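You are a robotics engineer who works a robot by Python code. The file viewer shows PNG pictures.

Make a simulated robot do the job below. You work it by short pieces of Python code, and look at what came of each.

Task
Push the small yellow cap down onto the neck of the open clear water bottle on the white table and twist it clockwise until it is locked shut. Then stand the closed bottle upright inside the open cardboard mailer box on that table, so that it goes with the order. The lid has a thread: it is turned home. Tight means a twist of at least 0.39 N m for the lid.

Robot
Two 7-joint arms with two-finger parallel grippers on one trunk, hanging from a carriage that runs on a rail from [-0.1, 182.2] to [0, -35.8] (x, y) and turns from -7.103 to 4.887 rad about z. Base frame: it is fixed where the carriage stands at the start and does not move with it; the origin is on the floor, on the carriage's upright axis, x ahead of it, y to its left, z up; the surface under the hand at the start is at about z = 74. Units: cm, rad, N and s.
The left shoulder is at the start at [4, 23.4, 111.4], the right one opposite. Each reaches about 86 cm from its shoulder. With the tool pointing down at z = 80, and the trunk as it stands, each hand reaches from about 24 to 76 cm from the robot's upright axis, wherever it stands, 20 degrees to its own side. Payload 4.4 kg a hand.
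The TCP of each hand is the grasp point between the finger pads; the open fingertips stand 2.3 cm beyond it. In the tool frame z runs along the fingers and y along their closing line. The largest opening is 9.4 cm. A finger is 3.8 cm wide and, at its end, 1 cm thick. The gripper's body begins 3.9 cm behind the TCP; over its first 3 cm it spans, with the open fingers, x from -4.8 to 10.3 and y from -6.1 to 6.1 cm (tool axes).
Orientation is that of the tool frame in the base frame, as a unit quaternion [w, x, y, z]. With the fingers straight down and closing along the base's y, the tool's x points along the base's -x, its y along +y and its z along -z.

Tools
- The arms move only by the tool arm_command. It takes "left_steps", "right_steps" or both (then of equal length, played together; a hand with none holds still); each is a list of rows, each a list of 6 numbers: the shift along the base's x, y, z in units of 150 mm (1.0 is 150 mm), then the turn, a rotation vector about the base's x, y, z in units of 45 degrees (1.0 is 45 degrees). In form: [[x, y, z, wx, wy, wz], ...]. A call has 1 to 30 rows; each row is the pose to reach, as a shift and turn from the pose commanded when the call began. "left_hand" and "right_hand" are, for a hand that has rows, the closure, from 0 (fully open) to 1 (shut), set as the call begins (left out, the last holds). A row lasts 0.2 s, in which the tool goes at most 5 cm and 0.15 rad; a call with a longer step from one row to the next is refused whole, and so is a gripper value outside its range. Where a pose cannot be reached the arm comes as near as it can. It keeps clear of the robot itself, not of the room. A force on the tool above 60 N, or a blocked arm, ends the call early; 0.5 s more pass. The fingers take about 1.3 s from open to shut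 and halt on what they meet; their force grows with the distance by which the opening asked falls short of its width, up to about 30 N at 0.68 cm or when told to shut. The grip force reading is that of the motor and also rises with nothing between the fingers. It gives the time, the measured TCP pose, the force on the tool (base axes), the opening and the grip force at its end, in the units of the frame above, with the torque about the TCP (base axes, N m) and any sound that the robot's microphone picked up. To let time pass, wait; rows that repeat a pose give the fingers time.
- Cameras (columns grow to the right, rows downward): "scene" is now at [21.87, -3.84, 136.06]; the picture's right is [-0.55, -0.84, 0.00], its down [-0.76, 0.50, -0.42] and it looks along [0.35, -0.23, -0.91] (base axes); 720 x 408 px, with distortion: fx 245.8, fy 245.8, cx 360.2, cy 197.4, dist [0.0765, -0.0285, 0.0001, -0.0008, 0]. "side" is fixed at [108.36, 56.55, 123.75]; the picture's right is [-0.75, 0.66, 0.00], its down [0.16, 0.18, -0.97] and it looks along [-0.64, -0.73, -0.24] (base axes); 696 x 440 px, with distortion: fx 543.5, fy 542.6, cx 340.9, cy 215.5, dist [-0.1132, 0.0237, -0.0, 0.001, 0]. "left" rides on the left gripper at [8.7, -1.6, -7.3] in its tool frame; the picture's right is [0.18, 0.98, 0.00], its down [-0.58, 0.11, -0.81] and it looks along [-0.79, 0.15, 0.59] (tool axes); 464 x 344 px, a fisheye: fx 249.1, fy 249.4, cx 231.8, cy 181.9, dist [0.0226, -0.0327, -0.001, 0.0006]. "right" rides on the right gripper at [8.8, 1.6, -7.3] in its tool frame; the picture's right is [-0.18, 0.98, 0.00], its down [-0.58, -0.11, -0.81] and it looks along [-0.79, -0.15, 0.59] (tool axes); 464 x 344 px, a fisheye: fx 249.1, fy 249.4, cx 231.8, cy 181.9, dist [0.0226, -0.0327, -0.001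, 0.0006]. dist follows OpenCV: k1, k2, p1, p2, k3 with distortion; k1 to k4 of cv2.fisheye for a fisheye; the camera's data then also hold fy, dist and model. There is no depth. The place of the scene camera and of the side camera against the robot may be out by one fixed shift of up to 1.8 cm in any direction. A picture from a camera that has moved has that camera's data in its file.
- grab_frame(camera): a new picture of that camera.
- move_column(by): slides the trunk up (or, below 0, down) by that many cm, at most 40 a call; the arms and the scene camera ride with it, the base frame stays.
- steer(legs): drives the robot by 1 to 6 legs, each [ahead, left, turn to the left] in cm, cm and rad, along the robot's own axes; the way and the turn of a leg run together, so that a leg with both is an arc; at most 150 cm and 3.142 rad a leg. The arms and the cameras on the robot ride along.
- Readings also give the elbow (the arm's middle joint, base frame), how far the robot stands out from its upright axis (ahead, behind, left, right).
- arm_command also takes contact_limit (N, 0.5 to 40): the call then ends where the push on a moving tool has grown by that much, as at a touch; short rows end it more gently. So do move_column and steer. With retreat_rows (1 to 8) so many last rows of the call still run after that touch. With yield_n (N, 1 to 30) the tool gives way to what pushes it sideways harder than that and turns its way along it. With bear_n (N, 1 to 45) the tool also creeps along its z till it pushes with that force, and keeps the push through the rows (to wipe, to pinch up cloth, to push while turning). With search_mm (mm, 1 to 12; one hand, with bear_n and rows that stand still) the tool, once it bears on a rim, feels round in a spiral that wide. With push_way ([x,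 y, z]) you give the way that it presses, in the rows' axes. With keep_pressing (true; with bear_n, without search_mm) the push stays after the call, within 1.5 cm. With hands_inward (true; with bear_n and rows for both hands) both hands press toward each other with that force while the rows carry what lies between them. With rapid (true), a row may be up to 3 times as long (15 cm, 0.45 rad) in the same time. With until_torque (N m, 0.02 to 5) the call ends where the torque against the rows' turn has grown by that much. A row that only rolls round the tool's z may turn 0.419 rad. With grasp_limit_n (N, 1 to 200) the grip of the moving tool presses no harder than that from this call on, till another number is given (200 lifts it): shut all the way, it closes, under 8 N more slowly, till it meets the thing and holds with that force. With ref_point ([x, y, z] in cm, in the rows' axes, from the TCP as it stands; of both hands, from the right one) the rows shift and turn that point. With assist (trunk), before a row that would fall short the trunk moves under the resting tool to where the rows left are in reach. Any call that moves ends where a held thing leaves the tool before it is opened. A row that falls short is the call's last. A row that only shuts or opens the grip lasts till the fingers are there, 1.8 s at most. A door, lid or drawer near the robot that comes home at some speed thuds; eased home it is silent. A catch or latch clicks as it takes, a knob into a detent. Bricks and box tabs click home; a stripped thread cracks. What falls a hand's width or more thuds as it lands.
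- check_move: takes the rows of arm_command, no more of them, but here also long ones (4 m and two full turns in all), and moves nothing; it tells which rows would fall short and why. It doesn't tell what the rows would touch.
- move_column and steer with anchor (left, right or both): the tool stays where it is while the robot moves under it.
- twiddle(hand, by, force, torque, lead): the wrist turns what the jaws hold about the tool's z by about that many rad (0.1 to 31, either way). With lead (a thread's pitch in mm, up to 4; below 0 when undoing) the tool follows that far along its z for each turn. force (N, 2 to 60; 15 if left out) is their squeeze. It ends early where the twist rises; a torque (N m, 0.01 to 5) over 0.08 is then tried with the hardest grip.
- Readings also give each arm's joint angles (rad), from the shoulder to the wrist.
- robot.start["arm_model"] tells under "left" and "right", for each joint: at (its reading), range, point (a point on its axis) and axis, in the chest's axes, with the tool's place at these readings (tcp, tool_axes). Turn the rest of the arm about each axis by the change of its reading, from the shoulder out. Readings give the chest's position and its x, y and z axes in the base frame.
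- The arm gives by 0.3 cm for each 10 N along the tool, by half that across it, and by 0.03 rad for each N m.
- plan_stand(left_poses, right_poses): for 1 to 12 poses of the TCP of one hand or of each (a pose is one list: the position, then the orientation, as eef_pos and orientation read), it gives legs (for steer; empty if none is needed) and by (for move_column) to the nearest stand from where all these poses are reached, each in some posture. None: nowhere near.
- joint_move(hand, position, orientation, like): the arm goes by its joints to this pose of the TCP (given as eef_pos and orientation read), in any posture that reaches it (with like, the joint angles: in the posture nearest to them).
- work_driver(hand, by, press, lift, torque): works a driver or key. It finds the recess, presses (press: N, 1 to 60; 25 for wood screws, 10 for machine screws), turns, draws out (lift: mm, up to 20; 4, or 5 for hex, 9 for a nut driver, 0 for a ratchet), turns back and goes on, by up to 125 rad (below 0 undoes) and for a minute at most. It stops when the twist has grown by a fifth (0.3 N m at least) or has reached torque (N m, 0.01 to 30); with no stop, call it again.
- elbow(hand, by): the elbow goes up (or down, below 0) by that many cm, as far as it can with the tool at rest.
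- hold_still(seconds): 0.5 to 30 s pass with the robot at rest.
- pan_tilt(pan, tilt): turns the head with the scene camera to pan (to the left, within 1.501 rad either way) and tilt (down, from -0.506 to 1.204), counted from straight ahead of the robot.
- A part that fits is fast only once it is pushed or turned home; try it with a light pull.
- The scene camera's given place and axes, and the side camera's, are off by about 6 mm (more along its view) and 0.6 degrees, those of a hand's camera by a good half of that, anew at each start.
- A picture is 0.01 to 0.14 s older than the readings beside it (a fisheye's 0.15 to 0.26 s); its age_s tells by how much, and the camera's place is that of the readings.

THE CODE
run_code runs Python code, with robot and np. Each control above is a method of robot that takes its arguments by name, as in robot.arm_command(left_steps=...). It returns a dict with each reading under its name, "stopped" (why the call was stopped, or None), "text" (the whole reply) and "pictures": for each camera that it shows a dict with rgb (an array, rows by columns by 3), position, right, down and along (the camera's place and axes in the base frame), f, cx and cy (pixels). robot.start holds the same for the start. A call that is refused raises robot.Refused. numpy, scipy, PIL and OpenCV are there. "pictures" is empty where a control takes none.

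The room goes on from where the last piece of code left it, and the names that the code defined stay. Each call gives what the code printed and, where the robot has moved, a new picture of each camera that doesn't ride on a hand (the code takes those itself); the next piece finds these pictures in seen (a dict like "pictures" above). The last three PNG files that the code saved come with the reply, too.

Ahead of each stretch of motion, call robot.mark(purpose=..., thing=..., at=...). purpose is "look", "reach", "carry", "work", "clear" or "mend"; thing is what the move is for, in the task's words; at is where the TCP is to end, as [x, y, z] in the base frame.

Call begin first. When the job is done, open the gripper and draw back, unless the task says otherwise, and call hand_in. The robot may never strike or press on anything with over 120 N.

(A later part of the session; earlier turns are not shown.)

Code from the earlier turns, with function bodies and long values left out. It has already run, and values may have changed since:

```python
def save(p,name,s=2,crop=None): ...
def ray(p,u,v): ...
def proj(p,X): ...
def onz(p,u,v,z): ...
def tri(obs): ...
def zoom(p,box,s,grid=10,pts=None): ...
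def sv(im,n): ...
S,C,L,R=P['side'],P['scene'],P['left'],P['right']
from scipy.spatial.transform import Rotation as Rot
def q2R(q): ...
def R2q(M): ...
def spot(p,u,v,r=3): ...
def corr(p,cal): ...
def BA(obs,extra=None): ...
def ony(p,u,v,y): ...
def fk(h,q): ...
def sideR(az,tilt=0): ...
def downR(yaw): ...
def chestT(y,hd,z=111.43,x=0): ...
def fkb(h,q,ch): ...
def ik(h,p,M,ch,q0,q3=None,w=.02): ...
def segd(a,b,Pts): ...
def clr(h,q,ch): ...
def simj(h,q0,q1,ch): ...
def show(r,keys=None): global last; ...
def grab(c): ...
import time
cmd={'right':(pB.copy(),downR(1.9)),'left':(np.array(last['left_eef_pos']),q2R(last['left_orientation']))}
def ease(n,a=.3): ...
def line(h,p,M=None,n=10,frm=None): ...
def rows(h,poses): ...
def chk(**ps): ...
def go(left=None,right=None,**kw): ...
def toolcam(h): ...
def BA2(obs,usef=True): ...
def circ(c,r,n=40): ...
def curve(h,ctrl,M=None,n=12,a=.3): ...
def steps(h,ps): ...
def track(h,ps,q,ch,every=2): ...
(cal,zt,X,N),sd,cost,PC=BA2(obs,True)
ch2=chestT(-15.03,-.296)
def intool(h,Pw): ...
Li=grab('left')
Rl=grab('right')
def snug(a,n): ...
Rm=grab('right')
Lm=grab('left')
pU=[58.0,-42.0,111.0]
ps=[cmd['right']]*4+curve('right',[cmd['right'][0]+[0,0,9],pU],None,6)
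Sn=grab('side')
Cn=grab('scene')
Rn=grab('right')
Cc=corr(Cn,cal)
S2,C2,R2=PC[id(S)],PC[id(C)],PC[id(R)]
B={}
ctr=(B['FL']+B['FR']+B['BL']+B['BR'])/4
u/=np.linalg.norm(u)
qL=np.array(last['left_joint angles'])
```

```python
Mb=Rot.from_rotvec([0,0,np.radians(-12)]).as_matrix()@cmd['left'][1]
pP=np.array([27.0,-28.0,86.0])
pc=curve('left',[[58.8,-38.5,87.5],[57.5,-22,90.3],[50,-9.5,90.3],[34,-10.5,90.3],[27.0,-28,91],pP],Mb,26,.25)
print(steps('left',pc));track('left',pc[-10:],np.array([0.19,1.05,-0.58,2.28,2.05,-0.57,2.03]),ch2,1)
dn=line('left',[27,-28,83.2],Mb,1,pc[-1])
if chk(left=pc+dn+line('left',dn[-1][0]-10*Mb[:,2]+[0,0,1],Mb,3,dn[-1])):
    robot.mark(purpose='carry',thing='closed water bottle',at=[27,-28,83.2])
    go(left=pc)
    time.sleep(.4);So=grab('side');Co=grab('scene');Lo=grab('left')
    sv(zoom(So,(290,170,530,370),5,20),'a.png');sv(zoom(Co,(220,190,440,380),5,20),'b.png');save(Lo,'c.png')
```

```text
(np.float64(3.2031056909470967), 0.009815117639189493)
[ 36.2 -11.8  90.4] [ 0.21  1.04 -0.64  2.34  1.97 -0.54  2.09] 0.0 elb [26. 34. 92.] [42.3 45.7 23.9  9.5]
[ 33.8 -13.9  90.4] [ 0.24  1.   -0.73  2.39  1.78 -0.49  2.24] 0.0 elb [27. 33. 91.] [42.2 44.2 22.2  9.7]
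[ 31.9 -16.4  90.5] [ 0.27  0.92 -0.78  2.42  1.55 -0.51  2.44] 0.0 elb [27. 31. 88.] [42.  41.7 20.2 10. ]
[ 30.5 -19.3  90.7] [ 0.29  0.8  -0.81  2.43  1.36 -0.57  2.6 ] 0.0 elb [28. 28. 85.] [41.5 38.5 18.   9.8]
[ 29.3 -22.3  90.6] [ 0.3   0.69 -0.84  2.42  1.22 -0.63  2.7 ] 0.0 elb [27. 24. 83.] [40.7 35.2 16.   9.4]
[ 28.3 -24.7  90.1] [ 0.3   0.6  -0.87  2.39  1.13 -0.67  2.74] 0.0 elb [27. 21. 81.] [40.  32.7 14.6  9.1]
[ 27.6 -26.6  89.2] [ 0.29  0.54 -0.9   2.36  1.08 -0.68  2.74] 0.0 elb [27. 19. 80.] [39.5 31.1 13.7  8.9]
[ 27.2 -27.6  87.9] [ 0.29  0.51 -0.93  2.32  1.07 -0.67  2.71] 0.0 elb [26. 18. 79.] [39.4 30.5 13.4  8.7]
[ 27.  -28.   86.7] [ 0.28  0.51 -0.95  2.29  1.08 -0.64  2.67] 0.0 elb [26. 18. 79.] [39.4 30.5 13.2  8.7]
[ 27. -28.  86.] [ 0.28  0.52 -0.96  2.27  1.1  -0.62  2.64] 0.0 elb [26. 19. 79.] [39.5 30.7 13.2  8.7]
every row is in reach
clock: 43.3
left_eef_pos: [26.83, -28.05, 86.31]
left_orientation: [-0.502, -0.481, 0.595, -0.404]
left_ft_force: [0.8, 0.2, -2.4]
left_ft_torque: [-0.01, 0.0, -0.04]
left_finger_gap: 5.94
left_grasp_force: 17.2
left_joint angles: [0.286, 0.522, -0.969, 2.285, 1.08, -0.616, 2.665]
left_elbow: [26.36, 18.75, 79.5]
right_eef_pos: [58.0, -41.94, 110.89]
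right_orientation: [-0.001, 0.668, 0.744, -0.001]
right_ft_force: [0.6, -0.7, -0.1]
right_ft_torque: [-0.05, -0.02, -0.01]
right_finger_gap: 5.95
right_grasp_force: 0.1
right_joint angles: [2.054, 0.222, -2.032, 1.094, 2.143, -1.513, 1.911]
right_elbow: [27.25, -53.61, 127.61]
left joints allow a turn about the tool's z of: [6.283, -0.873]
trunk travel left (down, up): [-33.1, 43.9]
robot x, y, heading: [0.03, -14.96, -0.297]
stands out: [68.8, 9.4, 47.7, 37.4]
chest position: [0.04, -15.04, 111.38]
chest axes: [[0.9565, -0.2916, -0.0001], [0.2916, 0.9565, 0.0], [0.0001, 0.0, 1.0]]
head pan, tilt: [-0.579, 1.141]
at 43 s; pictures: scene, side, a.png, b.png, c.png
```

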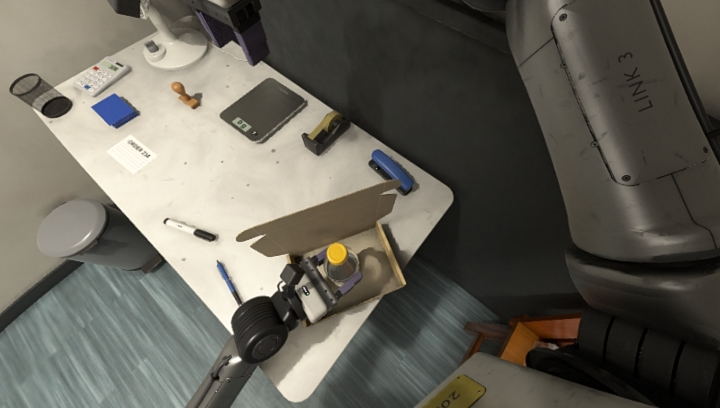

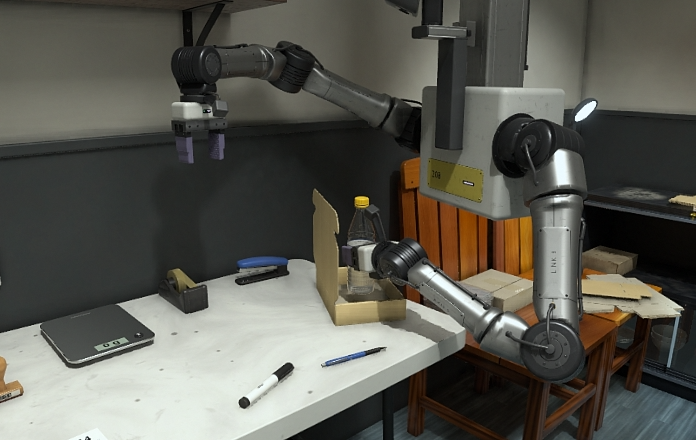

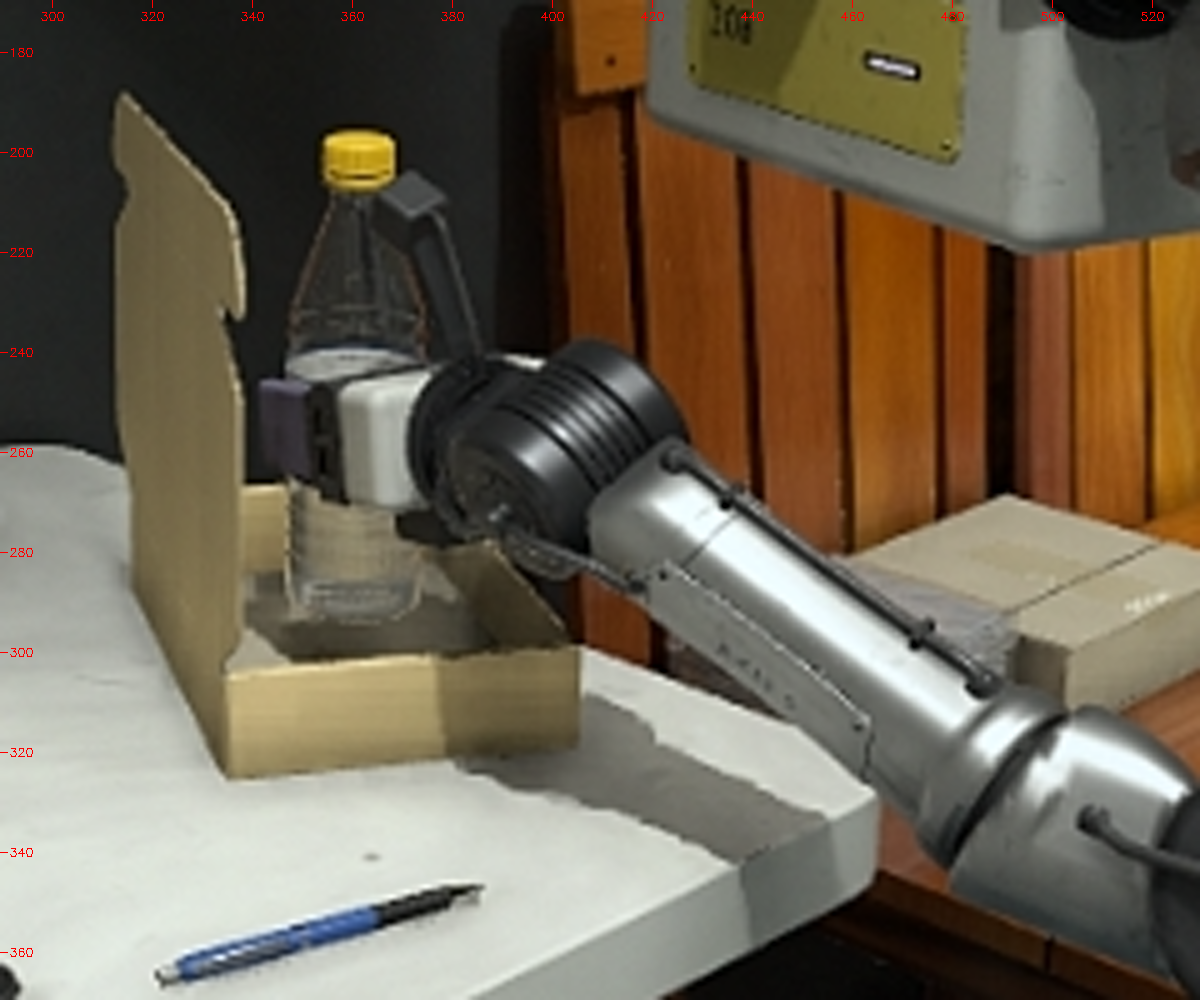

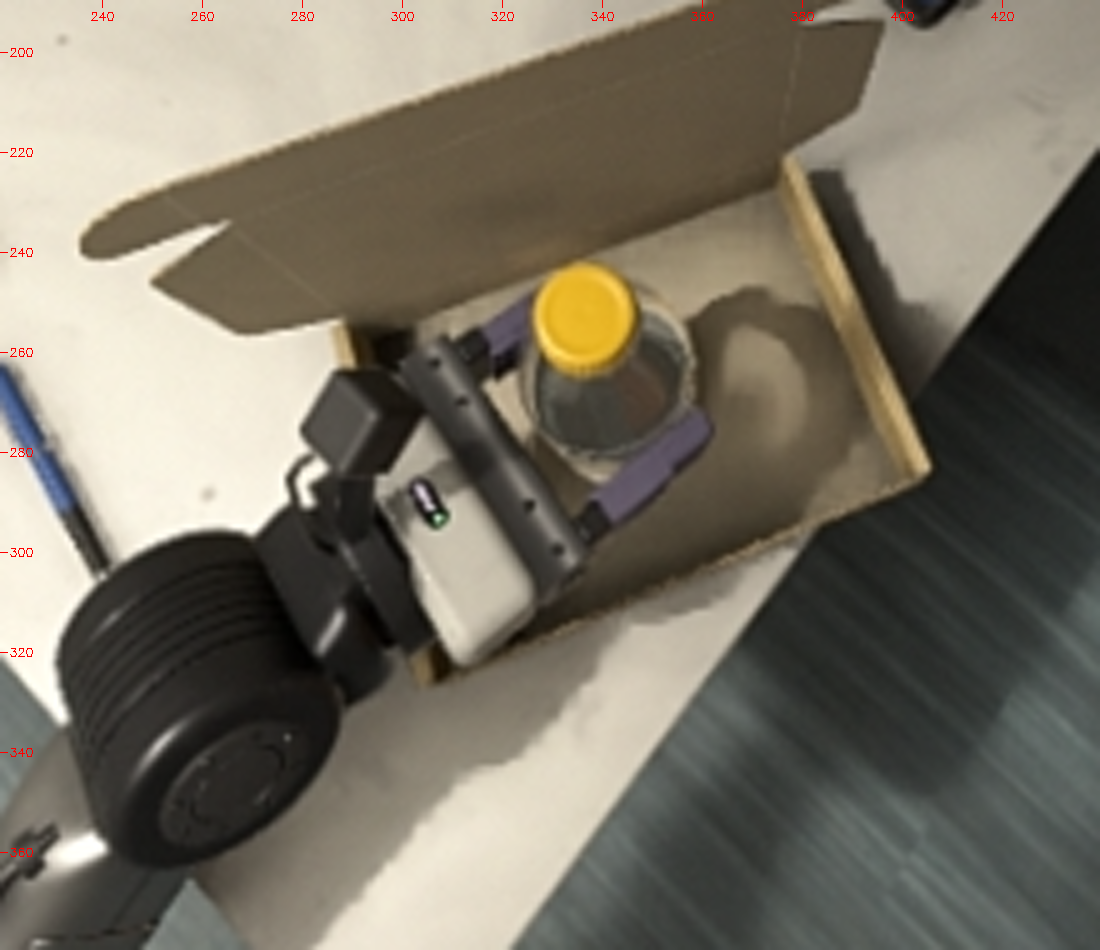

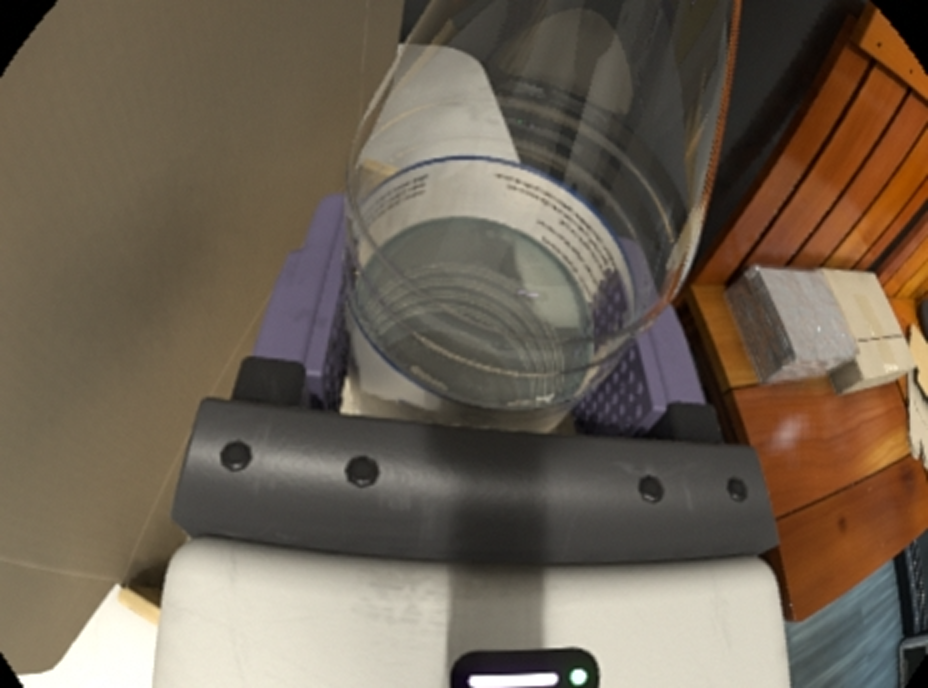

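```python
p0,M0=cmd['left']
ps=[(p0-[0,0,d],M0) for d in(.5,1,1.5,2,2.4,2.7,2.9,3.1,3.25,3.4,3.5)]
go(left=ps,contact_limit=3.5)
time.sleep(.4);Sp=grab('side');Lp=grab('left')
sv(zoom(Sp,(290,170,530,370),5,20),'a.png')
```

```text
clock: 45.7
left_eef_pos: [27.04, -28.02, 83.28]
left_orientation: [-0.501, -0.481, 0.595, -0.404]
left_ft_force: [0.2, -0.6, -2.7]
left_ft_torque: [0.04, -0.03, 0.01]
left_finger_gap: 5.94
left_grasp_force: 17.3
left_joint angles: [0.271, 0.541, -1.009, 2.218, 1.145, -0.546, 2.552]
left_elbow: [25.74, 19.21, 79.28]
right_eef_pos: [58.0, -41.93, 110.87]
right_orientation: [-0.001, 0.668, 0.744, -0.001]
right_ft_force: [-0.2, 0.8, -0.6]
right_ft_torque: [-0.01, 0.0, 0.0]
right_finger_gap: 5.95
right_grasp_force: 0.0
right_joint angles: [2.054, 0.222, -2.032, 1.094, 2.143, -1.513, 1.911]
right_elbow: [27.25, -53.61, 127.61]
left joints allow a turn about the tool's z of: [6.283, -0.873]
trunk travel left (down, up): [-33.1, 43.9]
robot x, y, heading: [0.03, -14.96, -0.297]
stands out: [68.8, 9.4, 48.2, 37.4]
chest position: [0.05, -15.04, 111.37]
chest axes: [[0.9565, -0.2916, -0.0001], [0.2916, 0.9565, 0.0001], [0.0001, -0.0001, 1.0]]
head pan, tilt: [-0.579, 1.141]
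stopped in row 9 (left hand): the force on the tool changed by as much as was asked; the commanded pose now lies on the row's line, as far along as the tool got
at 46 s; pictures: scene, side, a.png
```

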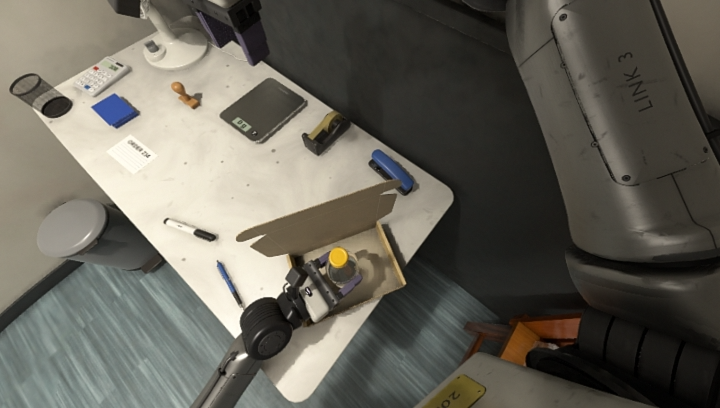

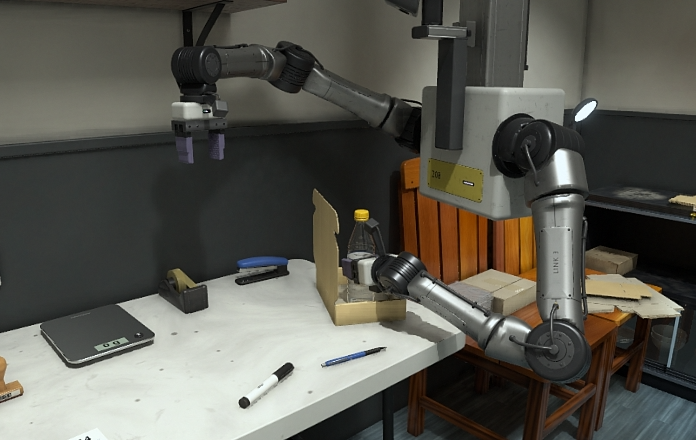

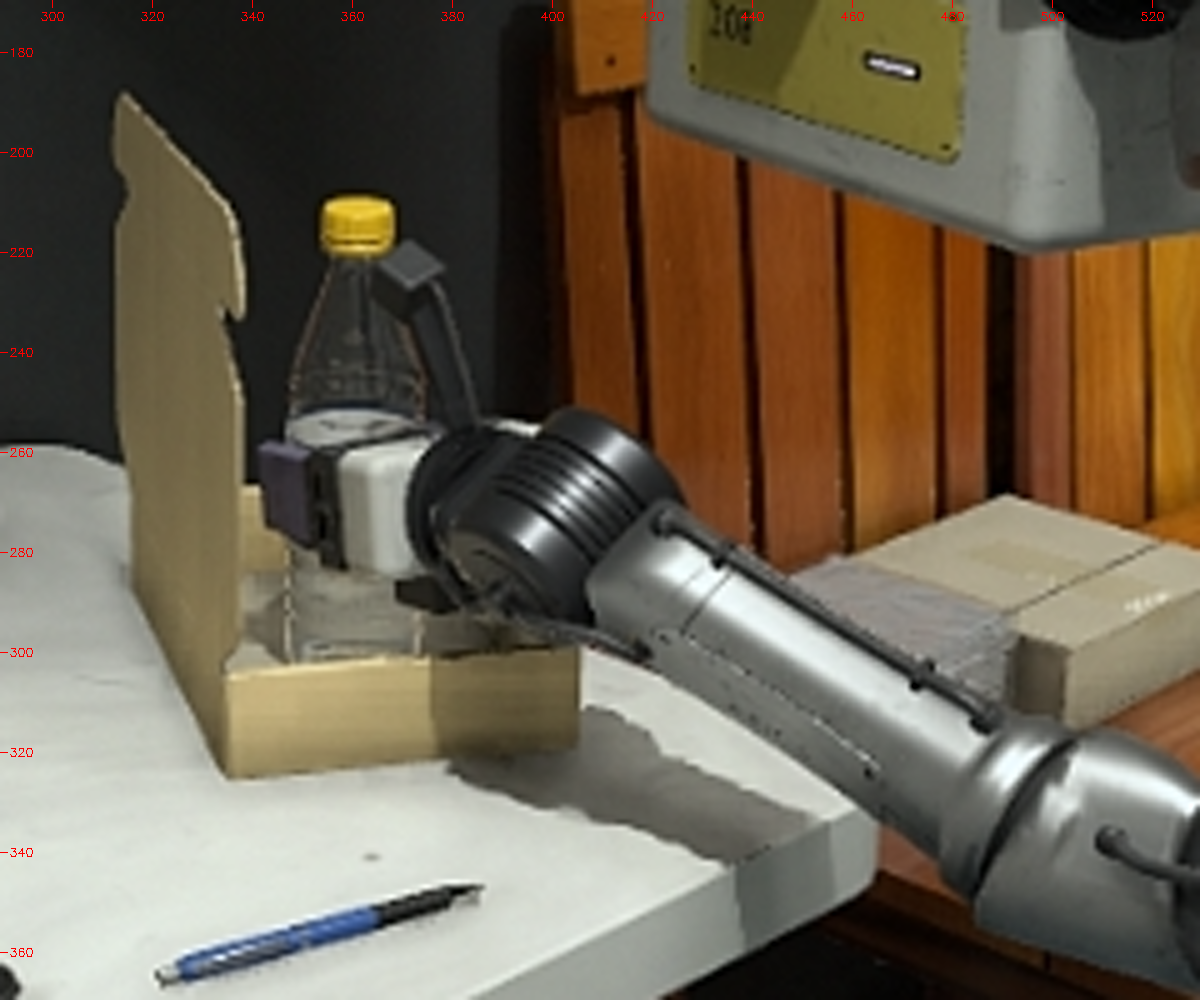

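```python
p0,M0=cmd['left'];p1=p0-[0,0,.15]
pE=p1-13*M0[:,2]+[2,0,2.0]
keep=cmd['left'];cmd['left']=(p1,M0)
back=curve('left',[p1-7*M0[:,2]+[0,0,1.5],pE],None,7);cmd['left']=keep
ps=[(p1,M0)]*6+back
track('left',back,np.array(last['left_joint angles']),ch2,1)
if chk(left=ps):
    robot.mark(purpose='clear',thing='closed water bottle',at=pE.tolist())
    go(left=ps,left_hand=0.0)
    time.sleep(1.0);Sq=grab('side');Cq=grab('scene');Lq=grab('left')
    sv(zoom(Sq,(290,170,530,370),5,20),'a.png');sv(zoom(Cq,(220,170,440,360),5,20),'b.png');save(Lq,'c.png')
```

```text
[ 27.2 -27.1  83.5] [ 0.27  0.57 -1.    2.23  1.17 -0.54  2.54] 0.0 elb [26. 20. 80.] [40.  32.1 13.6  8.9]
[ 27.8 -25.1  84.3] [ 0.28  0.63 -0.99  2.27  1.23 -0.52  2.52] 0.0 elb [26. 22. 81.] [40.5 33.9 14.5  9.4]
[ 28.5 -22.8  85.1] [ 0.28  0.71 -0.97  2.31  1.32 -0.5   2.48] 0.0 elb [27. 25. 83.] [41.  36.  15.8  9.9]
[ 29.3 -20.5  85.9] [ 0.28  0.79 -0.94  2.33  1.43 -0.49  2.41] 0.0 elb [27. 27. 85.] [41.5 38.1 17.2 10.2]
[ 30.3 -18.3  86.6] [ 0.27  0.86 -0.89  2.35  1.57 -0.49  2.31] 0.0 elb [27. 29. 87.] [41.8 40.2 18.7 10.4]
[ 31.3 -16.3  87.1] [ 0.24  0.91 -0.83  2.35  1.7  -0.5   2.21] 0.0 elb [26. 31. 88.] [42.1 42.  20.2 10.5]
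[ 31.7 -15.5  87.4] [ 0.23  0.93 -0.8   2.35  1.76 -0.51  2.17] 0.0 elb [26. 32. 88.] [42.1 42.7 20.8 10.5]
every row is in reach
clock: 48.6
left_eef_pos: [31.58, -15.45, 87.35]
left_orientation: [-0.501, -0.481, 0.595, -0.404]
left_ft_force: [0.3, -0.2, -0.4]
left_ft_torque: [0.02, -0.01, 0.02]
left_finger_gap: 9.37
left_grasp_force: 0.1
left_joint angles: [0.246, 0.951, -0.834, 2.358, 1.766, -0.487, 2.159]
left_elbow: [26.72, 31.62, 88.9]
right_eef_pos: [58.0, -41.94, 110.88]
right_orientation: [-0.001, 0.668, 0.744, -0.001]
right_ft_force: [0.1, 0.5, 0.4]
right_ft_torque: [-0.05, 0.01, -0.05]
right_finger_gap: 5.95
right_grasp_force: 0.0
right_joint angles: [2.054, 0.223, -2.032, 1.094, 2.143, -1.513, 1.911]
right_elbow: [27.51, -53.83, 127.36]
left joints allow a turn about the tool's z of: [5.236, -1.745]
trunk travel left (down, up): [-33.1, 43.9]
robot x, y, heading: [0.03, -14.96, -0.297]
stands out: [68.8, 9.4, 60.4, 37.4]
chest position: [0.05, -15.04, 111.38]
chest axes: [[0.9565, -0.2916, -0.0001], [0.2916, 0.9565, 0.0], [0.0, -0.0001, 1.0]]
head pan, tilt: [-0.579, 1.141]
at 49 s; pictures: scene, side, a.png, b.png, c.png
```

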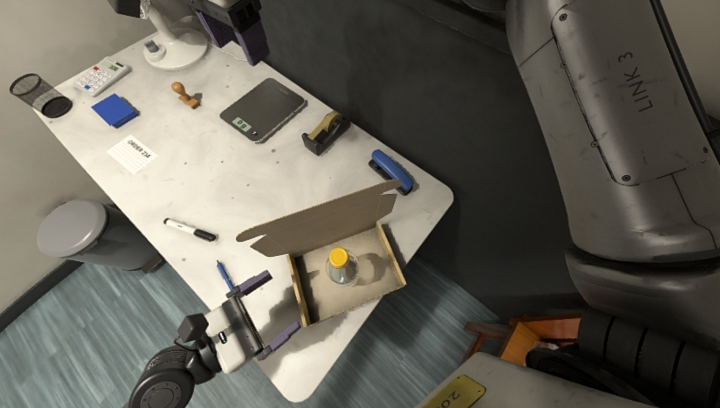

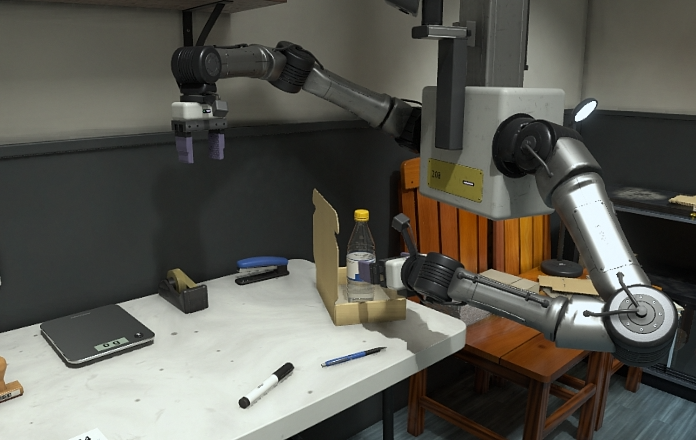

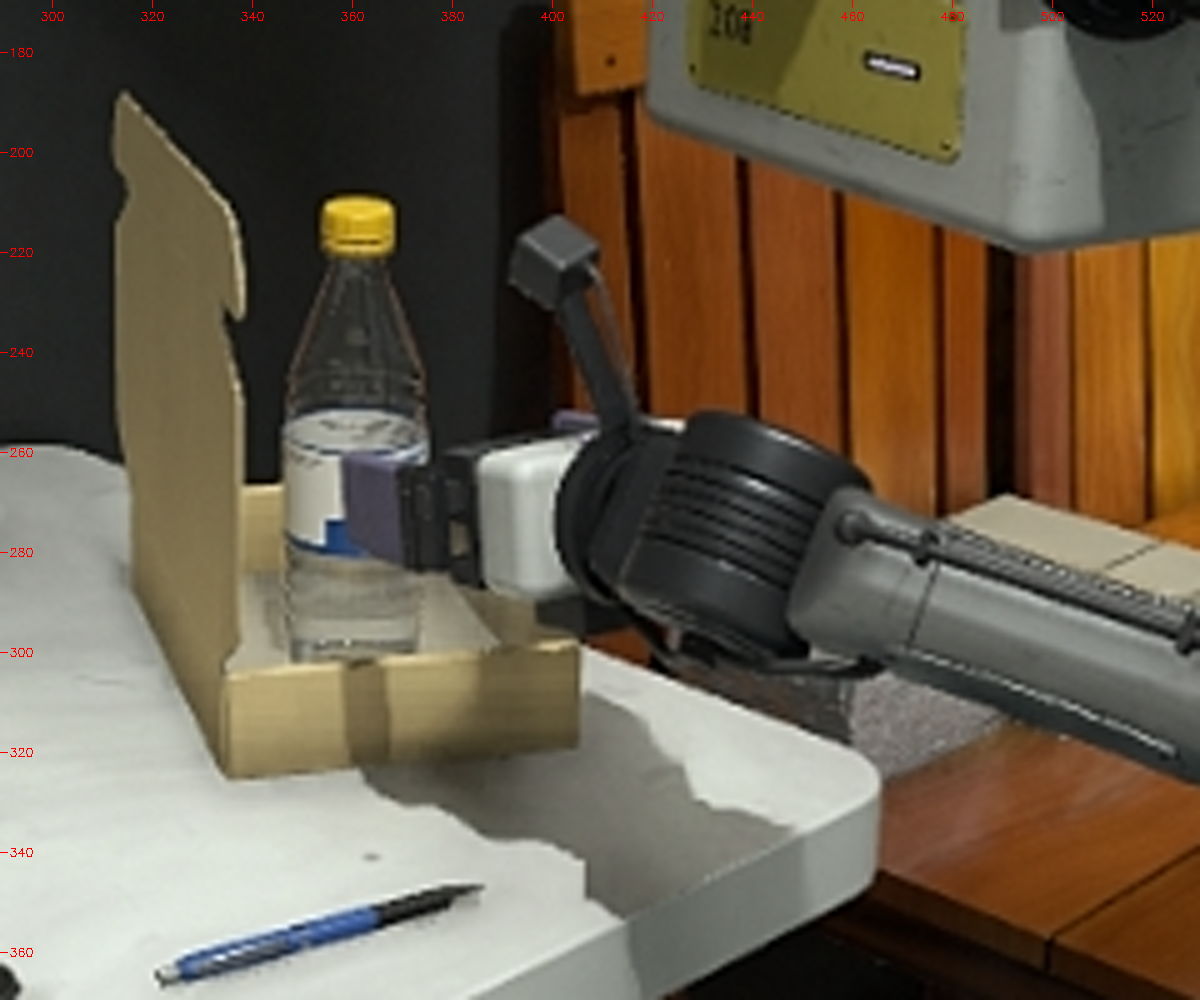

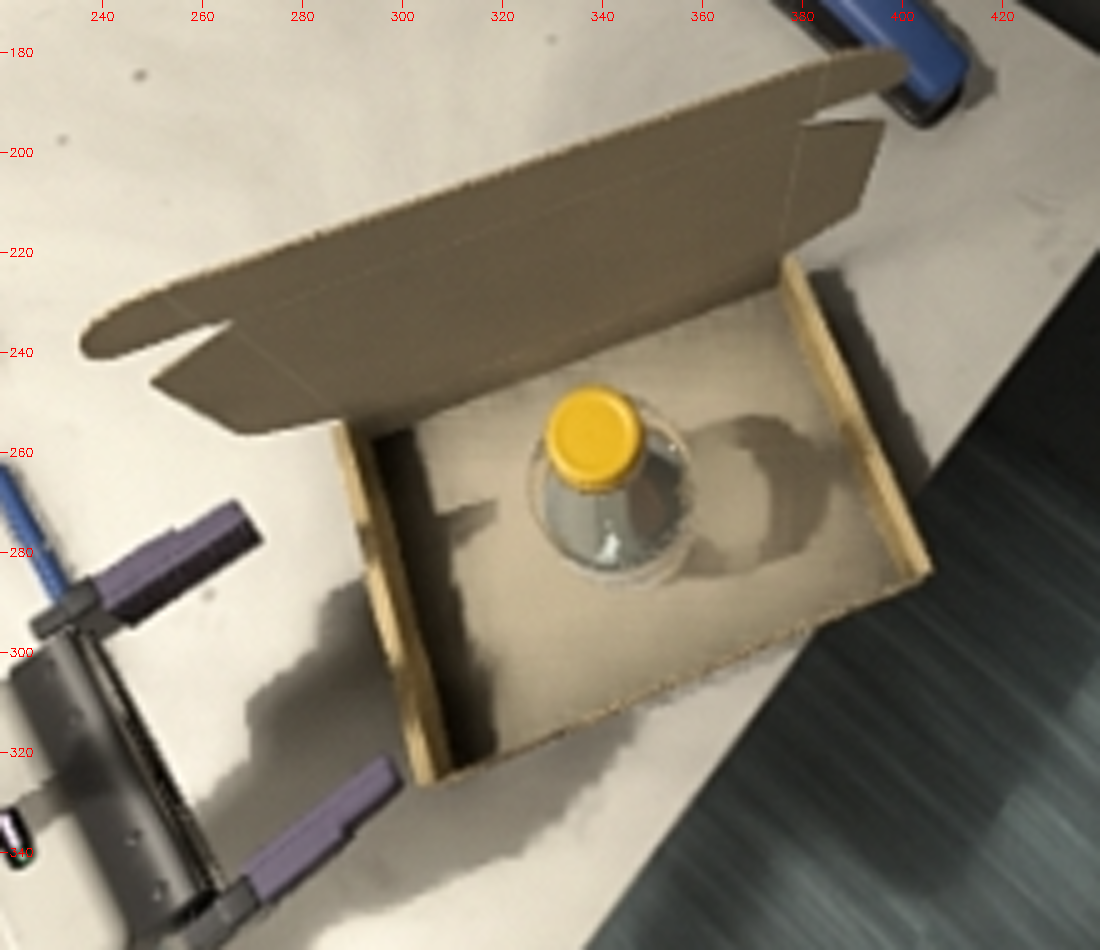

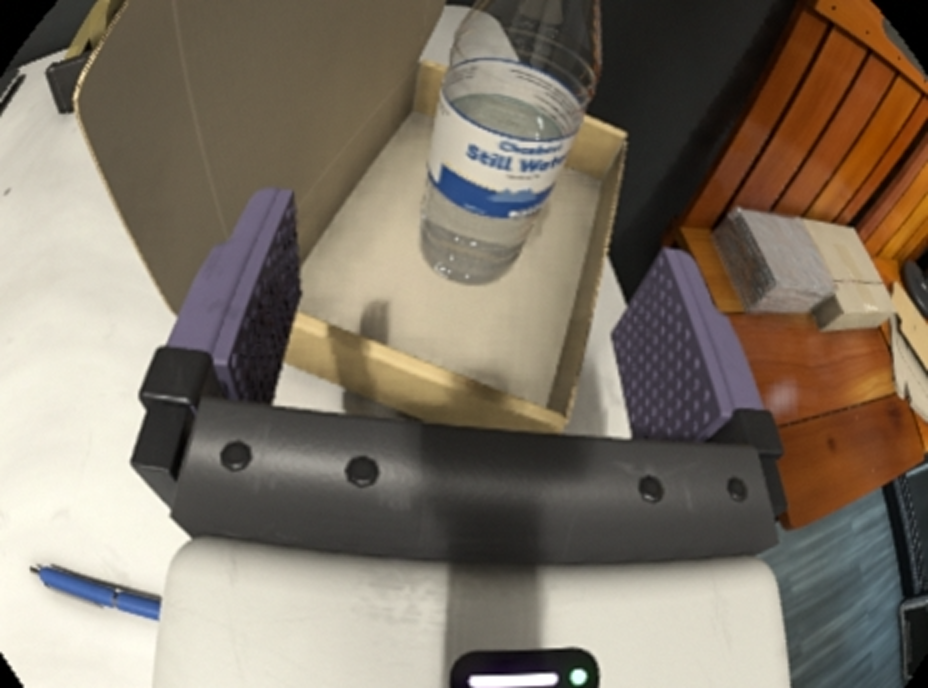

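Request:
hand_in()

```text
Handed in.
```

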